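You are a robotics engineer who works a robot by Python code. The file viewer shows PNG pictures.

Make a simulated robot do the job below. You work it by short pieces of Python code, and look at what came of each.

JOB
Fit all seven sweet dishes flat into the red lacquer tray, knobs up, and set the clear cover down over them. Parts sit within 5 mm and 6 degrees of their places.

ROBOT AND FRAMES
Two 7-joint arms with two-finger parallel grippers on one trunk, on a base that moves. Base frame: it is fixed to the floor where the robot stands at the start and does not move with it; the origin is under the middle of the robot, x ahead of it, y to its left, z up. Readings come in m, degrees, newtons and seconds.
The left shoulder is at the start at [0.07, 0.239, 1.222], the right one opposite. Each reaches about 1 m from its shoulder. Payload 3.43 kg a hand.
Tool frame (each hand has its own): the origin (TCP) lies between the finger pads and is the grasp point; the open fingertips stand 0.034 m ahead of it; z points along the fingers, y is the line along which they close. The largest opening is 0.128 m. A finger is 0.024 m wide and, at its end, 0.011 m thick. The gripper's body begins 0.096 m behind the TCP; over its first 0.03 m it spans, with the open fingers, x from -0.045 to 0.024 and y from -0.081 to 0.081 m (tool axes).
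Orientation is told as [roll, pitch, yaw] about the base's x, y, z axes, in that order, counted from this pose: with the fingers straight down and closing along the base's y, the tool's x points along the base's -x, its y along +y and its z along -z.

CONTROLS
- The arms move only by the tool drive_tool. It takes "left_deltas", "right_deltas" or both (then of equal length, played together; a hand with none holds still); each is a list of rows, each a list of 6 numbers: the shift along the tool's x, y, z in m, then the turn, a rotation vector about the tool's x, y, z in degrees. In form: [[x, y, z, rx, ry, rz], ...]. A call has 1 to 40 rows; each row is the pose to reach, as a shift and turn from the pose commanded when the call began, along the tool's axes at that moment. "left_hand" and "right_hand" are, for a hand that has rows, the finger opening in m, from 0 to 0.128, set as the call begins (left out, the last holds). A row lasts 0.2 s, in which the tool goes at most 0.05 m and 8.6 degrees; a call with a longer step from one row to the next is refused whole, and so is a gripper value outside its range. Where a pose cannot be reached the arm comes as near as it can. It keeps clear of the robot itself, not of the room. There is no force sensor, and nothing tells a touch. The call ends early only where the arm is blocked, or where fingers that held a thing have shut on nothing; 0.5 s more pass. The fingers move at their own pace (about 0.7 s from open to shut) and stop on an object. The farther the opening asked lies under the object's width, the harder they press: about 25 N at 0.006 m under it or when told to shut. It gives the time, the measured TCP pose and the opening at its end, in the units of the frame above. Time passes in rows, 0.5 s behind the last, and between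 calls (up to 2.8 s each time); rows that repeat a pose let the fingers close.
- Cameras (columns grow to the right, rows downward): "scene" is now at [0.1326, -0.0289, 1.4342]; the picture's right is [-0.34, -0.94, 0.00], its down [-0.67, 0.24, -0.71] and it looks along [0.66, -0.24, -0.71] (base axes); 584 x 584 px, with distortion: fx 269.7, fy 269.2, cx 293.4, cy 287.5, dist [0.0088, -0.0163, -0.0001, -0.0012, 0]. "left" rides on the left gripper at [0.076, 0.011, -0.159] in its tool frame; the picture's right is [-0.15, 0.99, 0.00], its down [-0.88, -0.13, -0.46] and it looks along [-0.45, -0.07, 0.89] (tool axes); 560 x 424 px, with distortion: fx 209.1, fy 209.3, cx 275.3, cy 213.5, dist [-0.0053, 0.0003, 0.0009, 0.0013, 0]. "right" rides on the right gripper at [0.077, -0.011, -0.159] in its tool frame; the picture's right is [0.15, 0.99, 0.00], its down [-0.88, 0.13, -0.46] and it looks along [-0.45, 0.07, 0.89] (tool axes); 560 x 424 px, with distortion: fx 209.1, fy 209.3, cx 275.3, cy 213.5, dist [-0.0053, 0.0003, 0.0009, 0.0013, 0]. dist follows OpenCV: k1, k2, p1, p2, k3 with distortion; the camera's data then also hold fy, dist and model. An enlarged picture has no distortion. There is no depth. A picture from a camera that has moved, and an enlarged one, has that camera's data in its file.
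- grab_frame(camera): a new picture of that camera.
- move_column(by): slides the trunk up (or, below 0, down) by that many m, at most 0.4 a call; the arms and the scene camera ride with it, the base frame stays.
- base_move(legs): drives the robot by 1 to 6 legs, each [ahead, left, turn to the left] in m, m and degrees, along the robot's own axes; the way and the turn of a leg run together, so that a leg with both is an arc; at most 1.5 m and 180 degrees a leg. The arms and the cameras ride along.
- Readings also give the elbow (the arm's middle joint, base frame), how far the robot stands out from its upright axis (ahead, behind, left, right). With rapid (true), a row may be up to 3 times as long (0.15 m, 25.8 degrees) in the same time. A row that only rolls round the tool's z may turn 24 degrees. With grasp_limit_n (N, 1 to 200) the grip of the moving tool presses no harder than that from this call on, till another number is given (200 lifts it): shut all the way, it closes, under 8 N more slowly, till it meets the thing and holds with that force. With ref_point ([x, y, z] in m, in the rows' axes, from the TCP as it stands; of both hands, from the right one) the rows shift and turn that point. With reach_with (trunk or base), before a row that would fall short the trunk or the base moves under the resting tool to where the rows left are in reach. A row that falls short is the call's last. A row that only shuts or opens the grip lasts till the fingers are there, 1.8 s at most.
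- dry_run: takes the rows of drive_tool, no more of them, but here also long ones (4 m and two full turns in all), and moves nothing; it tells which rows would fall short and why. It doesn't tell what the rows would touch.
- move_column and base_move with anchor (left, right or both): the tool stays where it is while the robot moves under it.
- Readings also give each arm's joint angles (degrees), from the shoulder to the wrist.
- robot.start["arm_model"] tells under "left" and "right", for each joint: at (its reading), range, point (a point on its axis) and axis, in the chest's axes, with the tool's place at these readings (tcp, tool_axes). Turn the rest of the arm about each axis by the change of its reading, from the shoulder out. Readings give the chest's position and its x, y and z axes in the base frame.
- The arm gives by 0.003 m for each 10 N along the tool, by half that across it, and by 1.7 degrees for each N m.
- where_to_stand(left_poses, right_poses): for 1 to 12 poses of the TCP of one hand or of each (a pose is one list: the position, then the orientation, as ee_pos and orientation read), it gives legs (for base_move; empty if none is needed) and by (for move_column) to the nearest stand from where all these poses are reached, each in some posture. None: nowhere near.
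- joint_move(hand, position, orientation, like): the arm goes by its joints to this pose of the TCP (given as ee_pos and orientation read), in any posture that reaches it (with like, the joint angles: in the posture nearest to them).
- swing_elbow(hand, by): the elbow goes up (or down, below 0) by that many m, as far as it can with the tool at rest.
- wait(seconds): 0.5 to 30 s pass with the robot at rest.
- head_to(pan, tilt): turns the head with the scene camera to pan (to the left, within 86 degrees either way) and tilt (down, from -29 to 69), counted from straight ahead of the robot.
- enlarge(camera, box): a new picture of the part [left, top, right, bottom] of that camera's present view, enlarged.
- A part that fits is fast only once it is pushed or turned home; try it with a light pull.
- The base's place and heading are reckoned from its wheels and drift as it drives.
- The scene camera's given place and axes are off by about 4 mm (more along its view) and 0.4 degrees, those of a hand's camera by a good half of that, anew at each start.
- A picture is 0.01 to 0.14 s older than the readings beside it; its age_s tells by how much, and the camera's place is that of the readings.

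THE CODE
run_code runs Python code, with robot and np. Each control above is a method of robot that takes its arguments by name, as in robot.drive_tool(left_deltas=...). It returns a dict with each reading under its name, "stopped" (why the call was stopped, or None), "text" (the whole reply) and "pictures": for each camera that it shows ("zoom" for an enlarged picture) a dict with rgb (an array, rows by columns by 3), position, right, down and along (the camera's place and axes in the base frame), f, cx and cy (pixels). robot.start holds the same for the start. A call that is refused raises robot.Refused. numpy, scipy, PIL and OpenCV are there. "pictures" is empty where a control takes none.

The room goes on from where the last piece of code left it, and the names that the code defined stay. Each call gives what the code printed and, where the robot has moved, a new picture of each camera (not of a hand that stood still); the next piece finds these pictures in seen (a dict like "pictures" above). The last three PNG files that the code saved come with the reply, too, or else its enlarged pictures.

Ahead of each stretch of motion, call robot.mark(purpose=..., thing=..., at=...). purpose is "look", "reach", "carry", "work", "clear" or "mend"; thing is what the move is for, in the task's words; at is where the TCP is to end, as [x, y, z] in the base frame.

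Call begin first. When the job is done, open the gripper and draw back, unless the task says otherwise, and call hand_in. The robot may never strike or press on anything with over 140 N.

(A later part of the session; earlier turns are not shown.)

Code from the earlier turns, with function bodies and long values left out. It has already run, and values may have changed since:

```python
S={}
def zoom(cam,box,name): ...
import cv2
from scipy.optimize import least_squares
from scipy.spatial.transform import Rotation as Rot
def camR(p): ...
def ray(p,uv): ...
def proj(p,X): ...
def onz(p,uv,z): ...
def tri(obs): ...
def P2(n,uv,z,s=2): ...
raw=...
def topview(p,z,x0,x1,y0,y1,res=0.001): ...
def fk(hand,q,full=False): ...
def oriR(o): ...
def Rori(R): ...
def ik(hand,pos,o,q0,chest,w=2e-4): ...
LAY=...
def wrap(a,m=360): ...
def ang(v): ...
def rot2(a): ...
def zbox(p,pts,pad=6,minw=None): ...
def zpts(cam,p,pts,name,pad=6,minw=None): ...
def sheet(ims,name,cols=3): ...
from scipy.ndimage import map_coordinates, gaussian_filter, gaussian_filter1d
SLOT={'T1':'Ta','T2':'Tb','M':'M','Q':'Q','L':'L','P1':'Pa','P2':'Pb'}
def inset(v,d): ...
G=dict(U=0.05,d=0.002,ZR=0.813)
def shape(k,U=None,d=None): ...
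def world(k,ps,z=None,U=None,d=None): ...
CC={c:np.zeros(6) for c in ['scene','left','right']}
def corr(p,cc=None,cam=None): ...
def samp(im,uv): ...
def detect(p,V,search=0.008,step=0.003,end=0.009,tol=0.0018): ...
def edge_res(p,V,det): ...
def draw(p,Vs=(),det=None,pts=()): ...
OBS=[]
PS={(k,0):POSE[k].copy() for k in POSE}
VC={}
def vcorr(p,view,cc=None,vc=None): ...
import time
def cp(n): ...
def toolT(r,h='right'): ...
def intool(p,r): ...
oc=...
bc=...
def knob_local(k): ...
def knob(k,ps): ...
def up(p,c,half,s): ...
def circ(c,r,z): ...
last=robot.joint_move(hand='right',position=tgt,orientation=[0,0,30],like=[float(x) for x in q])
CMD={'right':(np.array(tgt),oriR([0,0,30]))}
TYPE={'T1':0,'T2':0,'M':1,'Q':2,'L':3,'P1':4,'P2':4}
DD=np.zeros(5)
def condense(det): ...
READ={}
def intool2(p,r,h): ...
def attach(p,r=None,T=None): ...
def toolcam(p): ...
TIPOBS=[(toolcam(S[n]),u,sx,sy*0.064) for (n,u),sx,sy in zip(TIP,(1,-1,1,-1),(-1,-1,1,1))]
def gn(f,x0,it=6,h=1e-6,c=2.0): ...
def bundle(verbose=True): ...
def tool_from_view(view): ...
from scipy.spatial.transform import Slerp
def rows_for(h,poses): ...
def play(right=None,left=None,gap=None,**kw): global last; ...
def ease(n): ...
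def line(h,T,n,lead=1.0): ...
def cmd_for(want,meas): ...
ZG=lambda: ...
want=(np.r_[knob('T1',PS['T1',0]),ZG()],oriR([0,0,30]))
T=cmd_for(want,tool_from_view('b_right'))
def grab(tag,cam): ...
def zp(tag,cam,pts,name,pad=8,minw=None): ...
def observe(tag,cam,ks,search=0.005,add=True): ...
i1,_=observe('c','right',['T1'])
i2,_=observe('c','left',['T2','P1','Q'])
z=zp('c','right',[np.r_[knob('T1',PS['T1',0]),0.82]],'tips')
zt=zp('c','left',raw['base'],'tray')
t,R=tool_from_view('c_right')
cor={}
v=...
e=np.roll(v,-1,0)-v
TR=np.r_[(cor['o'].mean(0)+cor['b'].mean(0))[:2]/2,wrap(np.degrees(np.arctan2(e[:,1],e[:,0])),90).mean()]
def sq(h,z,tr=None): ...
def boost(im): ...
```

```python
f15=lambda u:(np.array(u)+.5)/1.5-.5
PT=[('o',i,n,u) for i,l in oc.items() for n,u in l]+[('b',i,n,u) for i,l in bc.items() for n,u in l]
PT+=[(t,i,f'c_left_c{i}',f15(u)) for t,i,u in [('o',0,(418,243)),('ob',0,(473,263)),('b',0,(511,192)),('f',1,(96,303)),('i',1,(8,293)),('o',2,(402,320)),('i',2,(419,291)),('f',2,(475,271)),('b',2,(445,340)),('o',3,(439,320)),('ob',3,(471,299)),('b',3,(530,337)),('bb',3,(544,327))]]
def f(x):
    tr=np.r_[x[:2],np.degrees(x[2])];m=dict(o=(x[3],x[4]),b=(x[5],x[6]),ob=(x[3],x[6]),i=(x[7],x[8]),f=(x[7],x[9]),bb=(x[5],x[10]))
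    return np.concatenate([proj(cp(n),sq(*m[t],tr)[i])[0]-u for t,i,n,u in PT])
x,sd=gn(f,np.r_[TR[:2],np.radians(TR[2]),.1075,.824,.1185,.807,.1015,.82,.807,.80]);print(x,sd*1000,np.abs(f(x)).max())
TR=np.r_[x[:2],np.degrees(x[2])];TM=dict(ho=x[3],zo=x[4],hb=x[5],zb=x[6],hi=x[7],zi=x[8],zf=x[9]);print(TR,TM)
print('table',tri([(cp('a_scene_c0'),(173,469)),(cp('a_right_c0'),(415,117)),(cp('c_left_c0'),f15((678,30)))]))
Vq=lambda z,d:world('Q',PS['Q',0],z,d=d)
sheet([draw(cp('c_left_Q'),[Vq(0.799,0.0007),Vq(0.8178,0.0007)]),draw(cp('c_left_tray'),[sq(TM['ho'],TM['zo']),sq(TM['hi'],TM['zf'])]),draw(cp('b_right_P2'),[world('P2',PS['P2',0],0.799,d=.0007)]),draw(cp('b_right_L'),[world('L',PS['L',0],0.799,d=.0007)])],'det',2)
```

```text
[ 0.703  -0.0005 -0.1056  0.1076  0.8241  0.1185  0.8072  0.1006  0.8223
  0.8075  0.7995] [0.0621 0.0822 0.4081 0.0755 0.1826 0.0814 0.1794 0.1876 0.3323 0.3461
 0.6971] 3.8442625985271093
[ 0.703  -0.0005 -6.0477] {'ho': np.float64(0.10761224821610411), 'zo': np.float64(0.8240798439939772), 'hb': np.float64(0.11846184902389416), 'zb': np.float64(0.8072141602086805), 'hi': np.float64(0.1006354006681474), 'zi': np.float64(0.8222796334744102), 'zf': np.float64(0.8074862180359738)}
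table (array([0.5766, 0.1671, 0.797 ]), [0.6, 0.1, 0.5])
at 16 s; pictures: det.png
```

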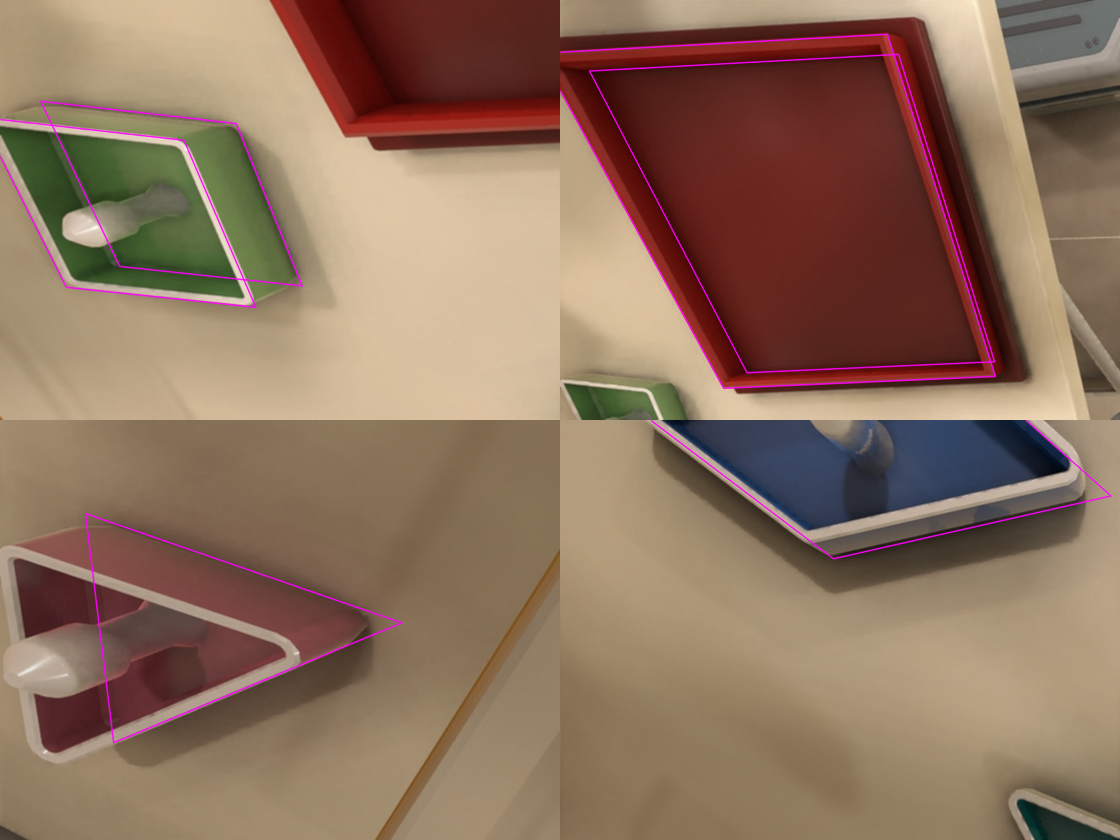

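```python
def detect_tray(p,kind,tol=0.0016,tr=None):
    V=sq(TM['ho'],TM['zo'],tr) if kind=='to' else sq(TM['hb'],TM['zb'],tr)
    rgb=p['rgb'].astype(float);H,W=rgb.shape[:2];Rr=gaussian_filter(rgb[...,0],.6);Gg=gaussian_filter(rgb[...,1],.6);o=np.array(p['position'])
    ts=np.arange(-0.006,0.00601,0.0001);out=[]
    for i in range(4):
        a,b=V[i],V[(i+1)%4];Ln=np.linalg.norm(b-a);e=(b-a)/Ln;n=np.array([-e[1],e[0],0])
        slope=(o-a)@n/(o[2]-a[2])   # >0: camera is inside of this edge
        if kind=='tb' and slope<0.02: continue
        if kind=='to' and slope>0.6: continue
        Pn=a+e*np.arange(0.008,Ln-0.008,0.003)[:,None]
        UV=proj(p,(Pn[:,None]+n*ts[None,:,None]).reshape(-1,3)).reshape(len(Pn),len(ts),2)
        for uv in UV:
            if uv[20:-20].min()<2 or uv[20:-20,0].max()>W-3 or uv[20:-20,1].max()>H-3: continue
            r,g=samp(Rr,uv),samp(Gg,uv)
            gr=np.gradient(gaussian_filter1d(r if kind=='to' else -g,2.5));m=np.abs(ts)<=tol;j=np.where(m)[0][gr[m].argmax()]
            if gr[j]<gr[j-1] or gr[j]<gr[j+1]: continue
            if kind=='to' and not(r[j+10]-r[j-10]>10 and r[j+12]>1.7*g[j+12] and r[j-12]>1.5*g[j-12]): continue
            if kind=='tb' and not(g[j-12]-g[j+12]>45 and r[j+20]>1.5*g[j+20]): continue
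            c=j+0.5*(gr[j-1]-gr[j+1])/(gr[j-1]-2*gr[j]+gr[j+1]-1e-9)
            out.append((i,np.interp(c,np.arange(len(ts)),uv[:,0]),np.interp(c,np.arange(len(ts)),uv[:,1]),0))
    return np.array(out).reshape(-1,4)
def tray_obs(n,tol=0.0016):
    view='_'.join(n.split('_')[:2]);out=[]
    for kind in('to','tb'):
        det=detect_tray(cp(n),kind,tol);cd=condense(det);cd[:,3]*=0.6
        if len(cd): out.append(dict(view=view,p=S[n],k=kind,st=0,det=det,cd=cd))
    return out
ims=[]
for n in [n for n in S if n[-3:-1]=='_c' and n[-1] in '0123']:
    o=tray_obs(n);OBS+=o;ims.append(cv2.resize(draw(S[n],det=np.vstack([x['det'] for x in o]+[np.zeros((0,4))]))[...,::-1],None,fx=.6,fy=.6,interpolation=cv2.INTER_AREA))
sheet(ims,'det',5)
K3=np.array([1,1,np.pi/180])
def prep(o):
    if 'dirs' not in o:
        p=o['p'];cd=o['cd'];d=np.c_[(cd[:,1]-p['cx'])/p['f'],(cd[:,2]-p['cy'])/p['f'],np.ones(len(cd))];o['dirs']=d/np.linalg.norm(d,axis=1)[:,None];o['R']=camR(p);o['o']=np.array(p['position']);o['e']=cd[:,0].astype(int)
def fres(o,V,c6):
    prep(o);A=((V-o['o'])@o['R']-c6[:3])@cv2.Rodrigues(np.array(c6[3:]))[0];e=o['e'];B=A[(e+1)%len(A)];A=A[e]
    n=np.c_[A[:,1]*B[:,2]-A[:,2]*B[:,1],A[:,2]*B[:,0]-A[:,0]*B[:,2],A[:,0]*B[:,1]-A[:,1]*B[:,0]]
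    return (n*o['dirs']).sum(1)/np.sqrt((n*n).sum(1))*np.sqrt(((A+B)**2).sum(1))/2*o['cd'][:,3]/0.00012
def vprior(v): return np.repeat((0.0015,0.002) if 'scene' in v else (0.0006,0.002),3)
def bundle(verbose=True,it=3):
    keys=sorted({(o['k'],o['st']) for o in OBS if o['k'] in SLOT});views=sorted({o['view'] for o in OBS});cams=['scene','left','right']
    B={'g':np.r_[G['U'],G['d'],G['ZR'],G['dz'],DD],'tr':np.r_[TR*K3,TM['ho'],TM['zo'],TM['hb'],TM['zb']]}
    B.update({c:CC[c].copy() for c in cams});B.update({k:PS[k]*K3 for k in keys});B.update({v:VC.get(v,np.zeros(6)).copy() for v in views})
    off={};n=0
    for k in B: off[k]=n;n+=len(B[k])
    F=[]
    for o in OBS:
        if o['k'] in SLOT: F.append((['g',(o['k'],o['st']),o['p']['cam'],o['view']],lambda g,ps,cc,vc,o=o:fres(o,world(o['k'],ps/K3,g[2]+(g[3] if o['st'] else 0),g[0],g[1]+g[4+TYPE[o['k']]]),cc+vc)))
        else: F.append((['tr',o['p']['cam'],o['view']],lambda t,cc,vc,o=o:fres(o,sq(*(t[3:5] if o['k']=='to' else t[5:7]),t[:3]/K3),cc+vc)))
    nO=len(F)
    F.append((['right'],lambda cc:np.concatenate([(onz(corr(q,cc),u,0.034)[:2]-[sx*0.0115,y])/0.0003 for q,u,sx,y in TIPOBS])))
    for c in cams: F.append(([c],lambda cc,c=c:cc/(np.r_[.004,.004,.006,.007,.007,.007]*(1 if c=='scene' else .55))))
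    for v in views: F.append(([v],lambda vc,v=v:vc/vprior(v)))
    F.append((['g'],lambda g:np.r_[(g[3]-0.0085)/0.003,g[4:]/0.00005]))
    for _ in range(it):
        rs=[];Js=[]
        for ks,fn in F:
            a=[B[k] for k in ks];r=fn(*a);J=np.zeros((len(r),n))
            for i,k in enumerate(ks):
                for j in range(len(a[i])):
                    b=list(a);b[i]=a[i].copy();b[i][j]+=1e-6;J[:,off[k]+j]=(fn(*b)-r)/1e-6
            rs.append(r);Js.append(J)
        r=np.concatenate(rs);J=np.vstack(Js);w=np.ones(len(r))
        for __ in range(8):
            H=J.T@(J*w[:,None])+1e-3*np.eye(n);dx=-np.linalg.solve(H,J.T@(w*r));w=1/np.sqrt(1+((r+J@dx)/1.5)**2)
        for k in B: B[k]=B[k]+dx[off[k]:off[k]+len(B[k])]
    sd=np.sqrt(np.diag(np.linalg.inv(H)))*1000
    g=B['g'];G.update(U=g[0],d=g[1],ZR=g[2],dz=g[3]);DD[:]=g[4:];t=B['tr'];TR[:]=t[:3]/K3;TM.update(ho=t[3],zo=t[4],hb=t[5],zb=t[6])
    for c in cams: CC[c]=B[c]
    for k in keys: PS[k]=B[k]/K3
    for v in views: VC[v]=B[v]
    rms=np.array([np.sqrt((r**2).mean())*.12 for r in rs[:nO]])
    print({k:round(float(v),5) for k,v in G.items()},sd[:4].round(2),'tray',TR,t[3:],'rms',rms.mean().round(3),'bad',[(o['view'],o['k'],round(float(e),2)) for o,e in zip(OBS,rms) if e>0.2])
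    if verbose:
        for c in cams: print(c,(CC[c][:3]*1000).round(2),np.degrees(CC[c][3:]).round(2))
        for k in keys: print(k,PS[k])
t0=time.time();bundle();print(time.time()-t0)
t,R=tool_from_view('c_right');print(t,Rori(R),R.T@(np.r_[knob('T1',PS['T1',0]),G['ZR']]-t))
```

```text
{'U': 0.04983, 'd': 0.00212, 'ZR': 0.81719, 'dz': 0.0085} [0.19 0.11 0.85 3.  ] tray [ 0.7029 -0.0006 -6.0757] [0.1079 0.8242 0.1185 0.8073] rms 0.048 bad []
scene [-0.39  1.18  4.36] [-0.04 -0.26 -0.17]
left [-0.25  0.34 -2.34] [0.16 0.05 0.05]
right [0.04 0.37 1.05] [-0.01  0.09  0.05]
('L', 0) [  0.5818  -0.5352 -41.966 ]
('M', 0) [ 0.7624 -0.6383 58.4471]
('P1', 0) [ 0.9828 -0.2288 36.3294]
('P2', 0) [  0.9059  -0.6068 -31.3664]
('Q', 0) [  0.8157  -0.2277 -60.8798]
('T1', 0) [ 0.6558 -0.3502 61.7742]
('T2', 0) [ 0.9738 -0.0564  2.0734]
0.35886573791503906
[ 0.6487 -0.3458  0.853 ] [-0.1632 -0.0125 30.1033] [ 0.0003 -0.0004  0.0358]
at 16 s; pictures: det.png
```

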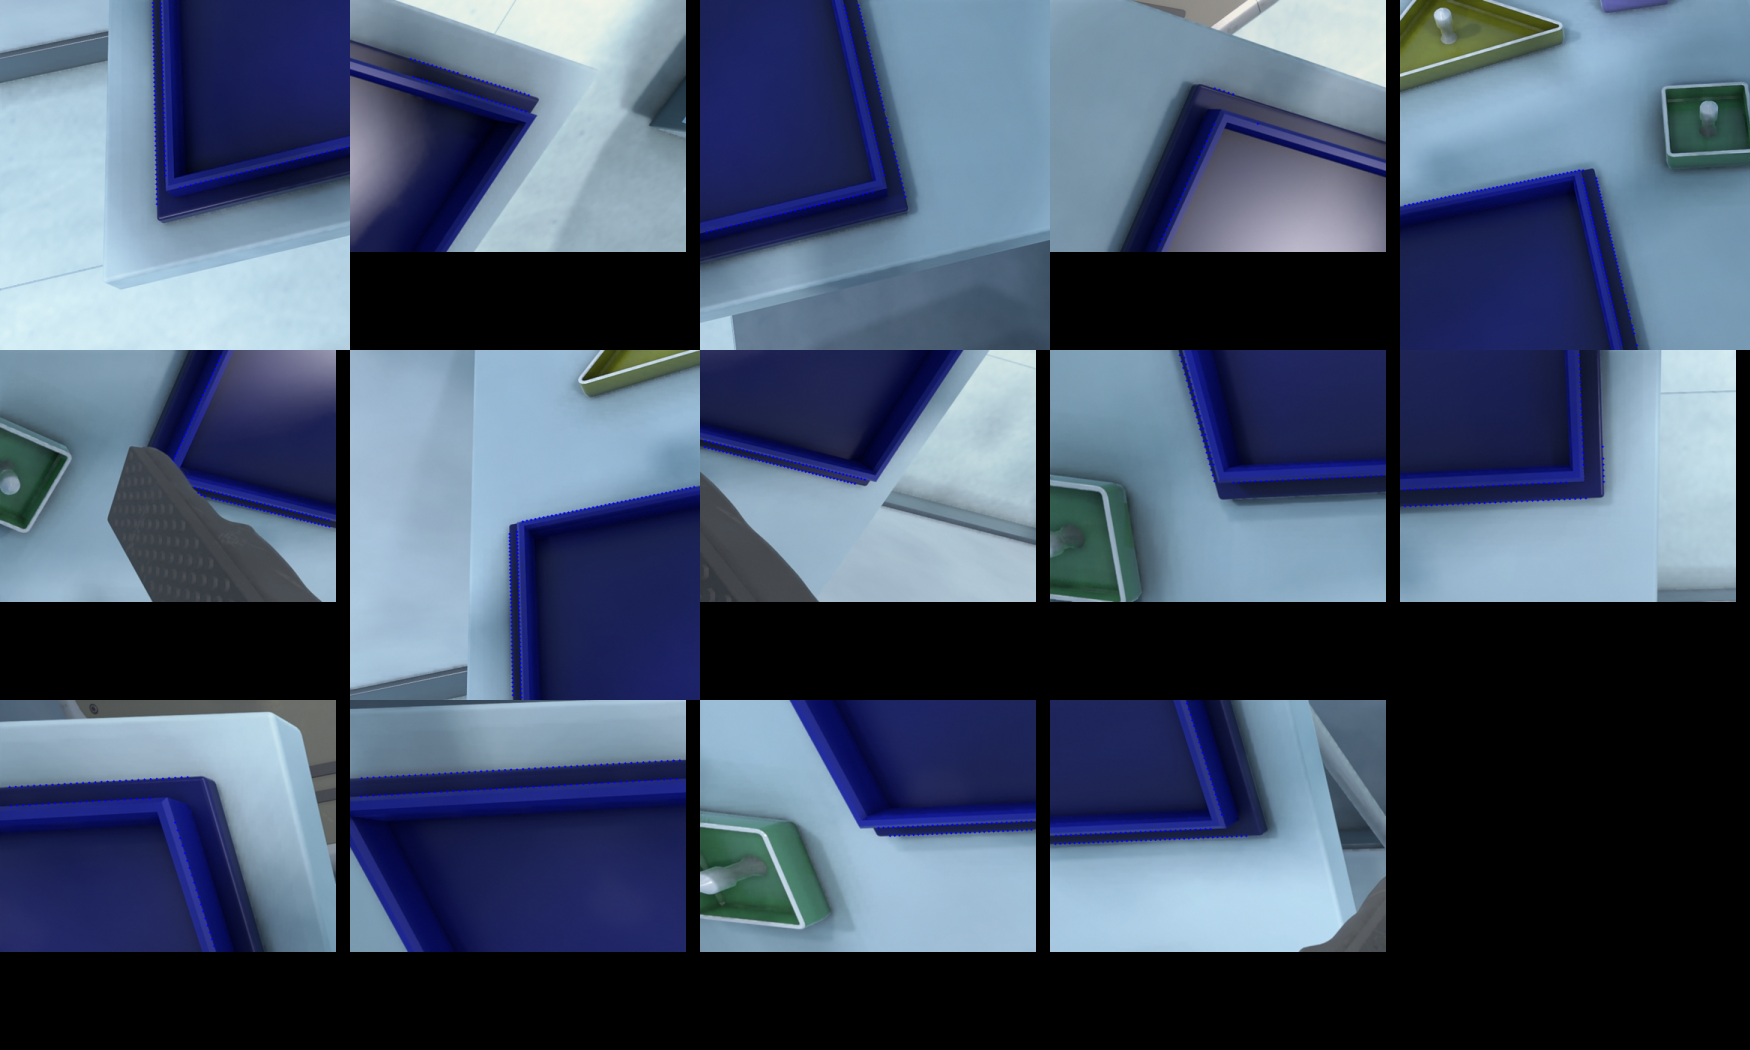

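```python
from scipy.optimize import minimize
TM['hi']=0.1009
def nominal(k): return np.r_[TR[:2]+rot2(TR[2])@((np.array(LAY[SLOT[k]],float).mean(0)-2)*0.05),TR[2]]
RC=0.003
def outline(k,ps): return world(k,ps,d=G['d']-0.0015+RC)[:,:2]   # core polygon; real outline is this grown by RC
def gap_pp(A,B):
    g=-1
    for P,Q in((A,B),(B,A)):
        e=np.roll(P,-1,0)-P;n=np.c_[e[:,1],-e[:,0]]/np.linalg.norm(e,axis=1)[:,None]
        g=max(g,max(((Q-P[i])@n[i]).min() for i in range(len(P))))
    return g-2*RC
def gaps(ps):
    O={k:outline(k,v) for k,v in ps.items()};out={};ks=list(O)
    for i,a in enumerate(ks):
        l=(O[a]-TR[:2])@rot2(TR[2])
        for nm,v in(('far',l[:,0].max()),('near',-l[:,0].min()),('left',l[:,1].max()),('right',-l[:,1].min())): out[a,nm]=TM['hi']-v-RC
        for b in ks[i+1:]: out[a,b]=gap_pp(O[a],O[b])
    return out
PLACED=[]
def targets(show=None):
    free=[k for k in SLOT if k not in PLACED];base={k:(PS[k,1] if k in PLACED else nominal(k)) for k in SLOT}
    act=[p for p,g in gaps(base).items() if g<0.006]
    def mk(x):
        d=dict(base);d.update({k:base[k]+[x[2*i]/1000,x[2*i+1]/1000,0] for i,k in enumerate(free)});return d
    def f(x): g=gaps(mk(x));return np.array([np.exp(-g[p]*1000) for p in act])
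    d=mk(least_squares(f,np.zeros(2*len(free))).x);g=gaps(d)
    if show: print({'-'.join(p):round(float(g[p])*1000,2) for p in act if show in p or show=='all'})
    return d
tg=targets('all')
def ss(x): x=np.clip(x,0,1);return x*x*(3-2*x)
def arc(T,zt,up=0.03,down=0.02,v=0.04,w=7.5):
    """up, across and down in one curve; sideways travel only `up` above the start and `down` above the end"""
    t0,Ra=CMD['right'];t1,Rb=T;sl=Slerp([0,1],Rot.from_matrix([Ra,Rb]));s=np.linspace(0,1,801)
    z=t0[2]+(zt-t0[2])*ss(s/0.36)+(t1[2]-zt)*ss((s-0.64)/0.36)
    a=s[np.argmax(z>=min(t0[2]+up,zt-1e-4))]-0.04 if up>0 else 0;b=s[::-1][np.argmax(z[::-1]>=min(t1[2]+down,zt-1e-4))]+0.04 if down>0 else 1
    u=ss((s-max(a,0))/(min(b,1)-max(a,0)))
    for n in range(8,41):
        si=np.arange(0,n+1)/n;ui=np.interp(si,s,u);P=np.c_[t0[:2]+(t1-t0)[:2]*ui[:,None],np.interp(si,s,z)]
        if np.linalg.norm(np.diff(P,axis=0),axis=1).max()<=v and np.diff(ui).max()*np.degrees(Rot.from_matrix(Ra.T@Rb).magnitude())<=w: break
    return [(P[i],sl(ui[i]).as_matrix()) for i in range(1,n+1)]
def Rz(a): return Rot.from_euler('z',a,degrees=True).as_matrix()
def pieceT(ps,z): return np.r_[ps[:2],z],Rz(ps[2])
def mul(A,B): return A[0]+A[1]@B[0],A[1]@B[1]
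def inv(A): return -A[1].T@A[0],A[1].T
HOV=0.026
def pick_carry(k,name,view,zt):
    global INH
    Tt=tool_from_view(view);INH=mul(inv(Tt),pieceT(PS[k,0],G['ZR']))
    kl=INH[0]+INH[1]@np.r_[knob_local(k),0.008];INH=(INH[0]-[0,kl[1],0],INH[1])
    play(right=[CMD['right']],gap=0.0)
    assert 0.009<last['right_finger_gap']<0.016
    T=mul(pieceT(targets()[k],G['ZR']+G['dz']+HOV),inv(INH))
    robot.mark(purpose='carry',thing=name,at=[float(T[0][0]),float(T[0][1]),float(T[0][2]-HOV)])
    play(right=arc(T,zt,up=0.04,down=0.02))
pick_carry('T1','large teal sweet dish (near)','c_right',0.92)
```

```text
{'T1-right': 1.2, 'T1-T2': 1.37, 'T1-Q': 2.06, 'T1-P1': 1.71, 'T1-P2': 2.09, 'T2-near': 1.2, 'T2-Q': 1.97, 'T2-L': 1.83, 'T2-P2': 2.0, 'M-far': 1.58, 'M-left': 1.58, 'M-Q': 1.68, 'M-L': 1.83, 'Q-far': 3.13, 'Q-P1': 1.71, 'Q-P2': 1.69, 'L-left': 1.52, 'L-P2': 1.52, 'P1-far': 1.54}
t 16.1 stopped None cmd [ 0.6494 -0.3462  0.8525] [-0.18  0.03 30.24] read [0.6485, -0.3472, 0.8528] [-0.1, 0.1, 30.1] gap 0.0136 q [88.8, 67.4, -116.5, 138.4, 68.2, -72.5, 44.2] chest [0.2748, -0.0193, 1.2207]
t 17.8 stopped stopped in row 6 (right hand): the held thing left the tool; the commanded pose is now the measured one cmd [ 0.6963 -0.0594  0.8875] [ -0.16  -0.01 -37.75] read [0.6509, -0.3314, 0.9068] [-0.1, 0.0, 26.7] gap 0.0 q [95.5, 66.3, -113.6, 141.5, 76.4, -76.8, 49.5] chest [0.2749, -0.019, 1.221]
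clock: 17.8
left_ee_pos: [0.7992, 0.3503, 1.0829]
left_orientation: [0.0, 0.0, -0.2]
left_finger_gap: 0.1279
left_joint angles: [93.1, 62.8, -78.0, 113.1, -82.9, 102.9, -128.7]
left_elbow: [0.5656, 0.588, 1.2391]
right_ee_pos: [0.6509, -0.3314, 0.9068]
right_orientation: [-0.1, 0.0, 26.7]
right_finger_gap: 0.0
right_joint angles: [95.5, 66.3, -113.6, 141.5, 76.4, -76.8, 49.5]
right_elbow: [0.5403, -0.6394, 1.2287]
right joints allow a turn about the tool's z of: [120.0, -220.0]
trunk travel left (down, up): [-0.702, 0.238]
robot x, y, heading: [0.271, -0.0191, -0.2]
stands out: [0.583, 0.299, 0.684, 0.693]
chest position: [0.2749, -0.019, 1.221]
chest axes: [[1.0, -0.003, -0.0033], [0.003, 1.0, -0.0002], [0.0033, 0.0002, 1.0]]
head pan, tilt: [-20.0, 56.0]
stopped in row 6 (right hand): the held thing left the tool; the commanded pose is now the measured one
Traceback (most recent call last):
  File "code26", line 56, in <module>
    pick_carry('T1','large teal sweet dish (near)','c_right',0.92)
    ~~~~~~~~~~^^^^^^^^^^^^^^^^^^^^^^^^^^^^^^^^^^^^^^^^^^^^^^^^^^^^
  File "code26", line 55, in pick_carry
    play(right=arc(T,zt,up=0.04,down=0.02))
    ~~~~^^^^^^^^^^^^^^^^^^^^^^^^^^^^^^^^^^^
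  File "code21", line 16, in play
    if last['stopped']: print(last['text']);raise RuntimeError('stopped')
                                            ^^^^^^^^^^^^^^^^^^^^^^^^^^^^^
RuntimeError: stopped
at 18 s; pictures: scene, right
```

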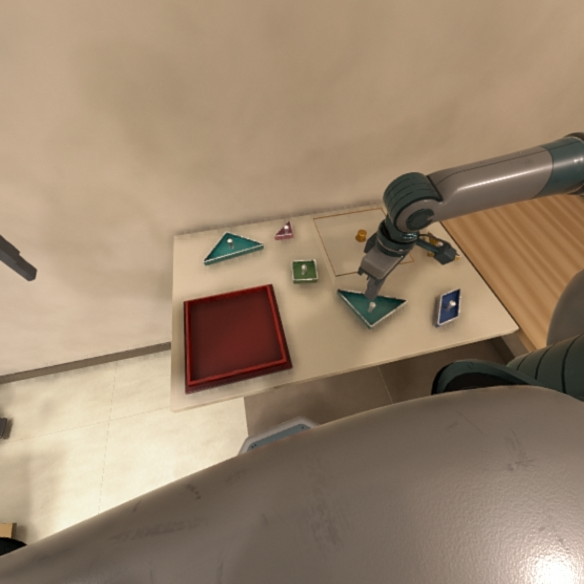

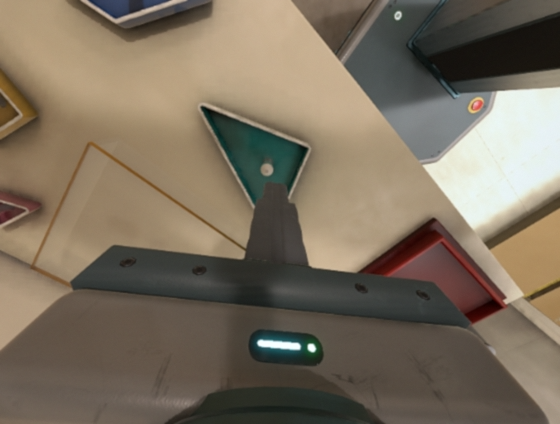

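```python
CMD['right']=toolT(last)
old=PS['T1',0].copy()
i1,o1=observe('d','right',['T1'],search=0.012,add=False);i2,o2=observe('d','scene',['T1'],search=0.012,add=False)
observe('d','right',['L','M']);observe('d','scene',['T2','Q','L','P1'])
zp('d','right',sq(0.11,0.82)[1:2],'c1',minw=150);OBS+=tray_obs('d_right_c1')
bundle(False)
def fit6(k,obs,T0):
    sh=np.c_[shape(k),np.zeros(len(shape(k)))]
    def T(x): return T0[0]+x[:3],Rot.from_rotvec(x[3:]).as_matrix()@T0[1]
    def f(x): t,R=T(x);return np.r_[np.concatenate([fres(o,sh@R.T+t,CC[o['p']['cam']]+VC[o['view']]) for o in obs]),x/0.1]
    x,sd=gn(f,np.zeros(6));print('rms',np.sqrt((f(x)**2).mean())*.12);return T(x)
T=fit6('T1',o1+o2,pieceT(old,G['ZR']));print(old,T[0],Rot.from_matrix(T[1]).as_euler('xyz',degrees=True))
Tt=tool_from_view('d_right');print(Tt[0],Rori(Tt[1]))
tip=Tt[0]+Tt[1]@[0,0,0.03]
a=zp('d','right',[tip],'tips');b=zp('d','scene',[tip],'tips');grab('d','left')
box=lambda z:np.array([[.012,.011,z],[-.012,.011,z],[-.012,-.011,z],[.012,-.011,z]])@Tt[1].T+Tt[0]
sheet([boost(a['rgb']),boost(draw(up(cp('d_scene_tips'),(292,292),146,2),[box(0.034)])),i1[0],i2[0]],'det',2)
```

```text
{'U': 0.04988, 'd': 0.00214, 'ZR': 0.81702, 'dz': 0.0085} [0.19 0.11 0.79 3.  ] tray [ 0.7029 -0.0006 -6.0805] [0.1079 0.824  0.1186 0.8071] rms 0.048 bad []
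rms 0.052297884911310696
[ 0.6558 -0.3502 61.7742] [ 0.6534 -0.3493  0.8165] [ 0.1949 -0.1346 59.6129]
[ 0.6512 -0.331   0.9072] [-0.1422 -0.1464 26.7155]
at 18 s; pictures: det.png
```

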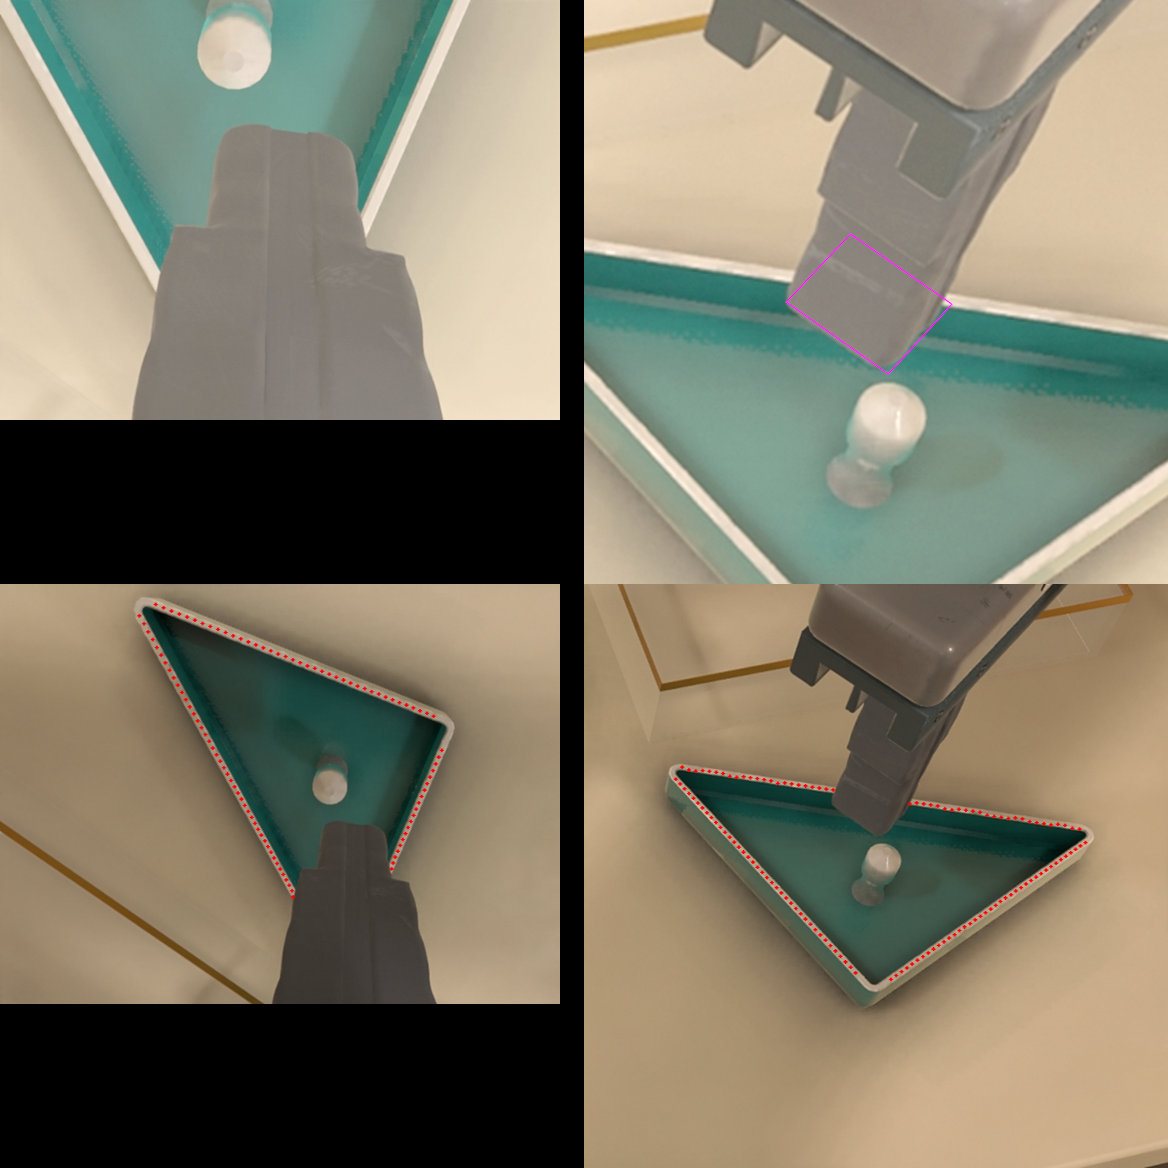

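```python
# the dish has moved: keep its old views under another name
SLOT_ALL=dict(SLOT)
for o in OBS:
    if o['k']=='T1': o['st']=False if 0 else o['st']
OLD_T1=[o for o in OBS if o['k']=='T1'];NOW={k:None for k in SLOT}
NOW['T1']=np.r_[T[0][:2],Rot.from_matrix(T[1]).as_euler('xyz',degrees=True)[2]]
def cur(k): return NOW[k] if NOW[k] is not None else PS[k,0]
want=(np.r_[knob('T1',cur('T1')),G['ZR']+0.034-0.008],oriR([0,0,30]))
Tc=cmd_for(want,Tt)
robot.mark(purpose='mend',thing='large teal sweet dish (near)',at=[float(x) for x in Tc[0]])
play(right=line('right',Tc,8,0.5),gap=0.032)
def hand_rel(tag,k,Tp,search=0.005):
    """pose of dish k in the tool frame, from the right camera alone; Tp is a guess in the world"""
    sh=np.c_[shape(k),np.zeros(len(shape(k)))];V=sh@Tp[1].T+Tp[0];grab(tag,'right');z=zp(tag,'right',V,k+'h');det=detect(corr(z),V,search)
    o=dict(view=tag+'_right',p=z,k=k,det=det,cd=condense(det))
    def T(x): return Tp[0]+x[:3],Rot.from_rotvec(x[3:]).as_matrix()@Tp[1]
    def f(x): t,R=T(x);return np.r_[fres(o,sh@R.T+t,CC['right']),x/[.01,.01,.01,.004,.004,.1]]
    x,sd=gn(f,np.zeros(6));Tr=mul(inv(toolT(last)),T(x))
    print('rms',round(np.sqrt((f(x)**2).mean())*.12,3),'knob in tool',((Tr[0]+Tr[1]@np.r_[knob_local(k),0])*1000).round(2),'rot',Rot.from_matrix(T(x)[1]).as_euler('xyz',degrees=True).round(2))
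    return Tr,o
INH,o=hand_rel('e','T1',pieceT(cur('T1'),G['ZR']))
kl=INH[0]+INH[1]@np.r_[knob_local('T1'),0];assert np.abs(kl[:2]).max()<0.0025
a=zp('e','right',[want[0]-[0,0,0.025]],'tips')
play(right=[CMD['right']]*3,gap=0.0)
INH,o=hand_rel('f','T1',pieceT(cur('T1'),G['ZR']))
b=zp('f','right',[want[0]-[0,0,0.025]],'tips')
sheet([boost(a['rgb']),boost(b['rgb'])],'det',2)
```

```text
t 19.8 stopped None cmd [ 0.6461 -0.3456  0.8426] [ 0.05  0.14 29.98] read [0.6483, -0.3455, 0.8421] [-0.1, 0.2, 30.2] gap 0.0318 q [87.3, 66.8, -116.8, 137.8, 66.7, -71.8, 44.9] chest [0.2748, -0.0192, 1.221]
rms 0.007 knob in tool [ 0.31  0.53 25.89] rot [-0.   -0.01 59.77]
t 20.7 stopped None cmd [ 0.6461 -0.3456  0.8426] [ 0.05  0.14 29.98] read [0.648, -0.346, 0.8421] [-0.1, 0.2, 30.2] gap 0.0132 q [87.3, 67.0, -116.8, 137.9, 66.7, -71.8, 44.7] chest [0.2748, -0.0193, 1.221]
rms 0.053 knob in tool [ 0.19 -0.12 25.82] rot [ 0.06  0.14 59.62]
at 21 s; pictures: scene, right, det.png
```

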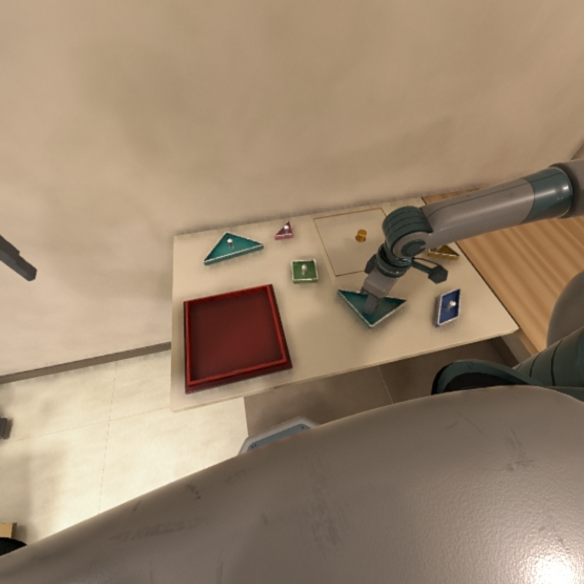

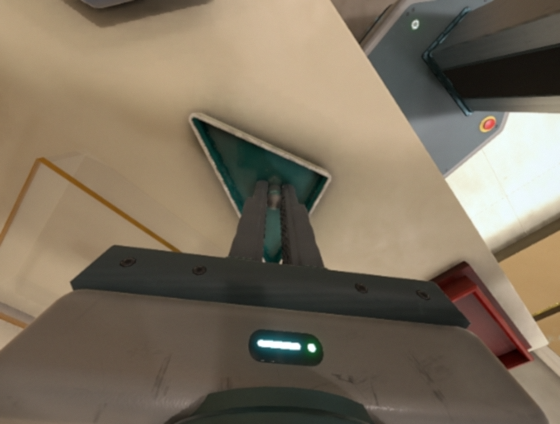

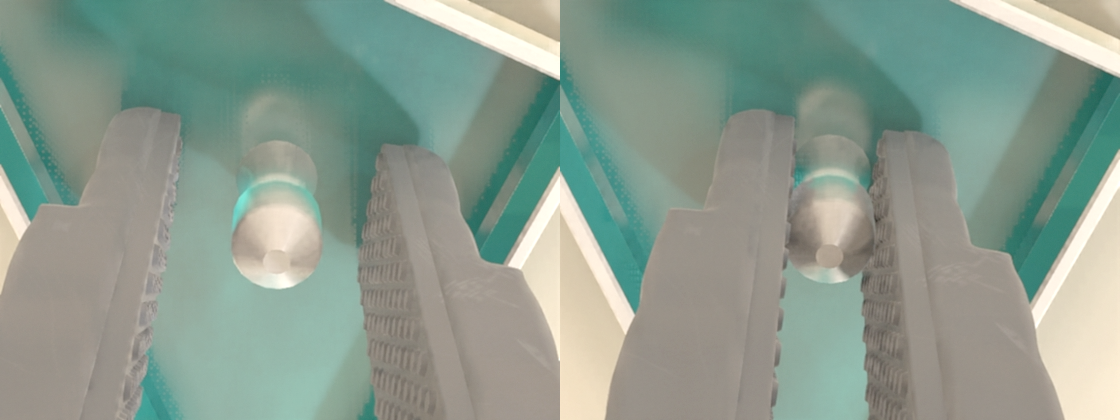

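```python
def static(cam,held):
    l={'scene':['T2','P1','Q','L','M','P2'],'left':['T2','P1','Q'],'right':[]}[cam]
    return [(k,0) for k in l if k not in PLACED and k!=held and NOW[k] is None]+[(k,1) for k in PLACED]
def measure(tag,k,cams=('right','scene','left'),tray=True):
    """world pose of the held dish k and of the tool, from all cameras"""
    global INH
    Tp=mul(toolT(last),INH);sh=np.c_[shape(k),np.zeros(len(shape(k)))];V=sh@Tp[1].T+Tp[0];ho=[];ims=[]
    for cam in cams:
        observe(tag,cam,static(cam,k),search=0.004);view=f'{tag}_{cam}';VC.setdefault(view,np.zeros(6))
        z=zp(tag,cam,V,k+'h');det=detect(corr(z),V,0.005);o=dict(view=view,p=z,k=k,det=det,cd=condense(det));ims.append(draw(z,det=det))
        if len(o['cd']): ho.append(o)
    if tray:
        bundle(False,2)
        for cam in cams:
            for i,X in enumerate(sq(0.075,0.82)):
                zp(tag,cam,[X+[.05,.05,0],X-[.05,.05,0],X+[.05,-.05,0],X-[.05,-.05,0]],f'c{i}',pad=0);OBS.extend(tray_obs(f'{tag}_{cam}_c{i}',0.002))
    bundle(False,2)
    Tp=fit6(k,ho,Tp);Tt=tool_from_view(tag+'_right');INH=mul(inv(Tt),Tp)
    print('dish',Tp[0],Rot.from_matrix(Tp[1]).as_euler('xyz',degrees=True).round(2),'tool',Tt[0],Rori(Tt[1]).round(2),'knob in tool',((INH[0]+INH[1]@np.r_[knob_local(k),0])*1000).round(2))
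    sheet(ims,'det',3);return Tp,Tt
Tpl=mul(pieceT(targets()['T1'],G['ZR']+G['dz']),inv(INH))
robot.mark(purpose='carry',thing='large teal sweet dish (near)',at=[float(x) for x in Tpl[0]])
play(right=line('right',(CMD['right'][0]+[0,0,0.008],CMD['right'][1]),3))
Tp,Tt=measure('g','T1',('right','scene'),tray=False)
```

```text
t 21.8 stopped None cmd [ 0.6461 -0.3456  0.8506] [ 0.05  0.14 29.98] read [0.6476, -0.3456, 0.8488] [-0.1, 0.3, 30.2] gap 0.0132 q [88.1, 67.1, -116.3, 138.3, 67.9, -72.5, 44.5] chest [0.2749, -0.0193, 1.221]
{'U': 0.0499, 'd': 0.00215, 'ZR': 0.81702, 'dz': 0.0085} [0.19 0.1  0.79 3.  ] tray [ 0.7029 -0.0007 -6.0821] [0.1079 0.824  0.1186 0.8071] rms 0.049 bad []
rms 0.10160123515673147
dish [ 0.6542 -0.3502  0.8232] [ 0.26 -0.36 59.79] tool [ 0.6476 -0.3456  0.8488] [-0.1  0.3 30.2] knob in tool [ 0.45 -0.23 25.61]
at 22 s; pictures: scene, right, det.png
```

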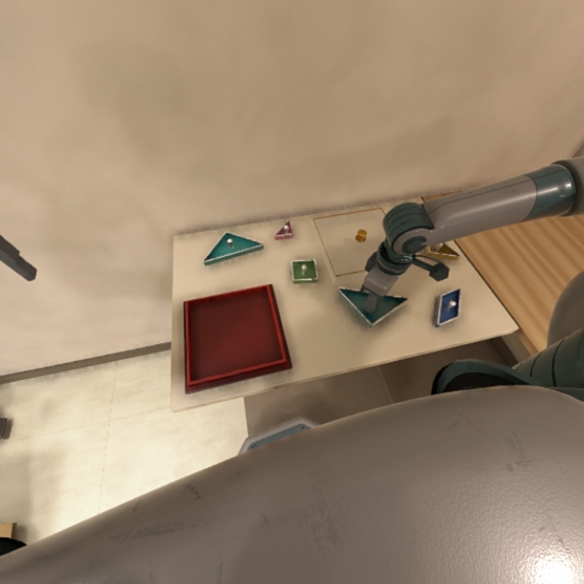

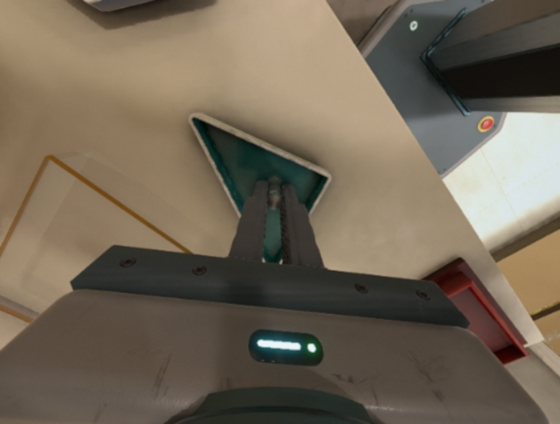

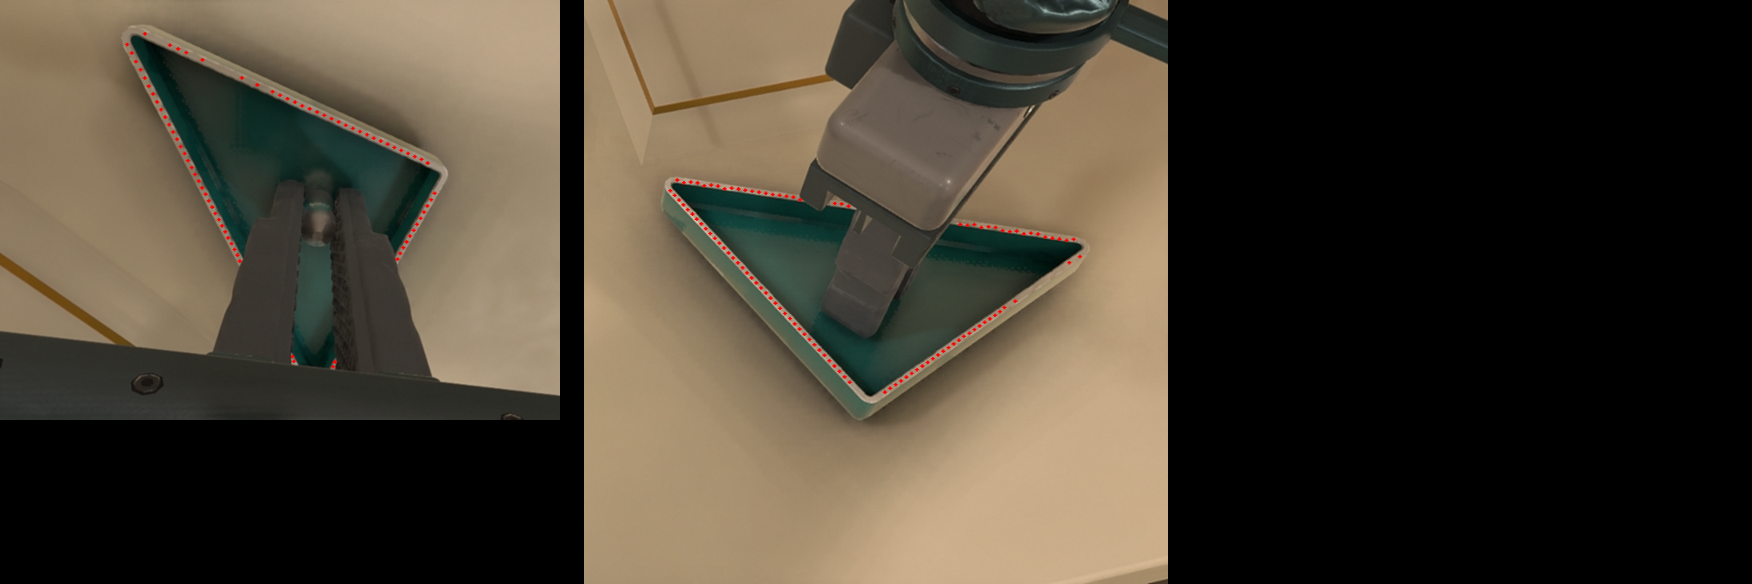

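```python
Th=mul(pieceT(targets()['T1'],G['ZR']+G['dz']+HOV),inv(INH))
play(right=arc(Th,0.90,up=0.025,down=0.005,v=0.03,w=6))
Tp,Tt=measure('h','T1');print(targets('T1')['T1'])
```

```text
t 26.9 stopped None cmd [ 0.6969 -0.0593  0.8771] [ -0.5    0.48 -35.68] read [0.6974, -0.0577, 0.8774] [-0.6, 0.6, -35.4] gap 0.0132 q [84.7, 21.6, -102.4, 124.5, 78.4, -81.0, 139.6] chest [0.275, -0.0177, 1.2172]
{'U': 0.04991, 'd': 0.00216, 'ZR': 0.81697, 'dz': 0.0085} [0.18 0.1  0.77 3.  ] tray [ 0.7029 -0.0006 -6.0858] [0.1079 0.824  0.1186 0.807 ] rms 0.051 bad []
{'U': 0.04988, 'd': 0.00215, 'ZR': 0.81702, 'dz': 0.0085} [0.17 0.1  0.65 3.  ] tray [ 0.7026 -0.001  -6.0807] [0.1078 0.8239 0.1185 0.8071] rms 0.062 bad [('h_right', 'tb', 0.76)]
rms 0.11181815481276873
dish [ 0.6961 -0.0655  0.8519] [ 0.04  0.42 -5.83] tool [ 0.6977 -0.0573  0.878 ] [ -0.63   0.65 -35.28] knob in tool [ 0.19 -0.34 26.02]
{'T1-right': 1.21, 'T1-T2': 1.38, 'T1-Q': 2.06, 'T1-P1': 1.73, 'T1-P2': 2.1}
[ 0.6949 -0.0677 -6.0807]
at 27 s; pictures: scene, right, det.png
```

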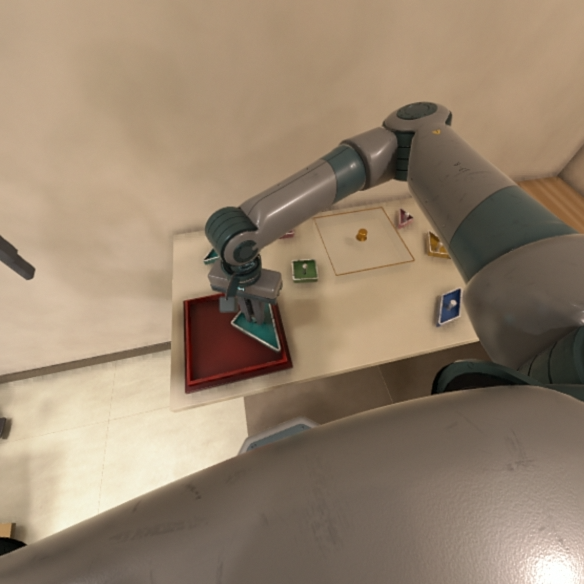

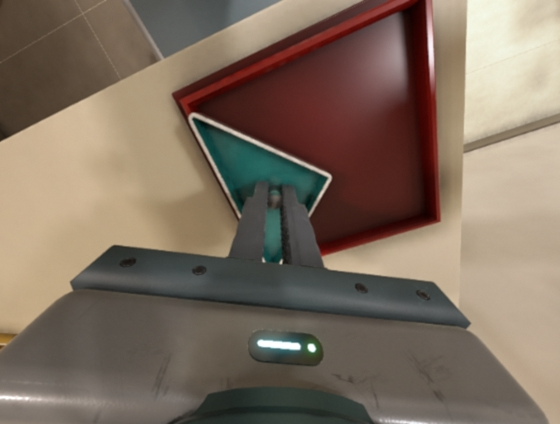

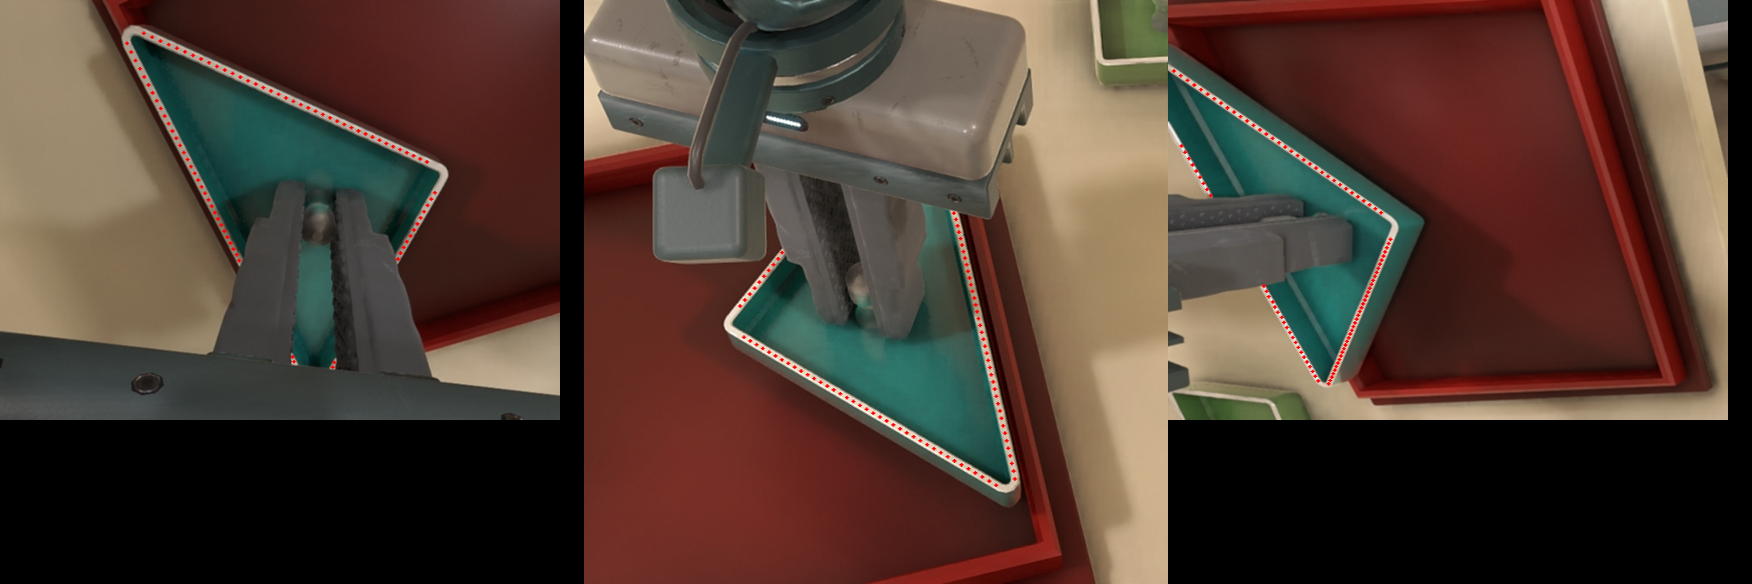

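```python
def prune(th=0.3):
    keep=[]
    for o in OBS:
        if o['k'] in SLOT: V=world(o['k'],PS[o['k'],o['st']],G['ZR']+(G['dz'] if o['st'] else 0))
        else: V=sq(TM['ho'],TM['zo']) if o['k']=='to' else sq(TM['hb'],TM['zb'])
        r=np.abs(fres(o,V,CC[o['p']['cam']]+VC.get(o['view'],np.zeros(6)))/o['cd'][:,3])*.12;ok=np.repeat(r.reshape(-1,2).max(1)<th*2,2)
        if not ok.all(): o['cd']=o['cd'][ok];o.pop('dirs',None)
        if len(o['cd']): keep.append(o)
    OBS[:]=keep
prune()
def lower(k,Tp,Tt,h,n,lead=0.6,gain=1.0,show=True):
    tg=pieceT(targets()[k],G['ZR']+G['dz']+h)
    if gain<1:
        tg=(np.r_[Tp[0][:2]+gain*(tg[0]-Tp[0])[:2],tg[0][2]],Rot.from_rotvec(gain*Rot.from_matrix(tg[1]@Tp[1].T).as_rotvec()).as_matrix()@Tp[1])
    play(right=line('right',cmd_for(mul(tg,inv(INH)),Tt),n,lead))
def report(k,Tp):
    tg=targets();b=Tp[0]-Tp[1][:,2]*0.016;ps=np.r_[b[:2],Rot.from_matrix(Tp[1]).as_euler('xyz',degrees=True)[2]]
    g=gaps({**{j:PS[j,1] for j in PLACED},k:ps});g={'-'.join(p):round(float(v)*1000,2) for p,v in g.items() if k in p and v<0.006}
    print('off mm',((ps-tg[k])[:2]*1000).round(2),'deg',round(ps[2]-tg[k][2],2),'above seat',round((Tp[0][2]-G['ZR']-G['dz'])*1000,2),g);return min(g.values())
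lower('T1',Tp,Tt,0.019,3)
Tp,Tt=measure('i','T1');prune();report('T1',Tp)
```

```text
t 27.9 stopped None cmd [ 0.6956 -0.0614  0.8697] [ -0.33   0.1  -35.93] read [0.6961, -0.0603, 0.8696] [-0.6, 0.3, -36.0] gap 0.0132 q [84.1, 21.9, -103.0, 124.9, 76.9, -81.0, 140.5] chest [0.275, -0.0178, 1.2172]
{'U': 0.04991, 'd': 0.00216, 'ZR': 0.81679, 'dz': 0.0085} [0.17 0.1  0.65 3.  ] tray [ 0.7027 -0.0009 -6.0739] [0.1079 0.8237 0.1185 0.8068] rms 0.054 bad [('i_scene', 'T2', 0.51)]
{'U': 0.04994, 'd': 0.00216, 'ZR': 0.81639, 'dz': 0.0085} [0.17 0.1  0.6  3.  ] tray [ 0.7029 -0.0006 -6.0873] [0.108  0.8232 0.1186 0.8063] rms 0.052 bad [('i_scene', 'T2', 0.51)]
rms 0.1256750128513719
dish [ 0.6947 -0.0688  0.844 ] [-0.21  0.19 -6.47] tool [ 0.6961 -0.0606  0.8704] [ -0.6    0.24 -35.98] knob in tool [ 0.14 -0.15 26.45]
off mm [-0.56 -1.61] deg -0.38 above seat 19.11 {'T1-near': 5.71, 'T1-right': -1.11}
at 28 s; pictures: scene, right, det.png
```

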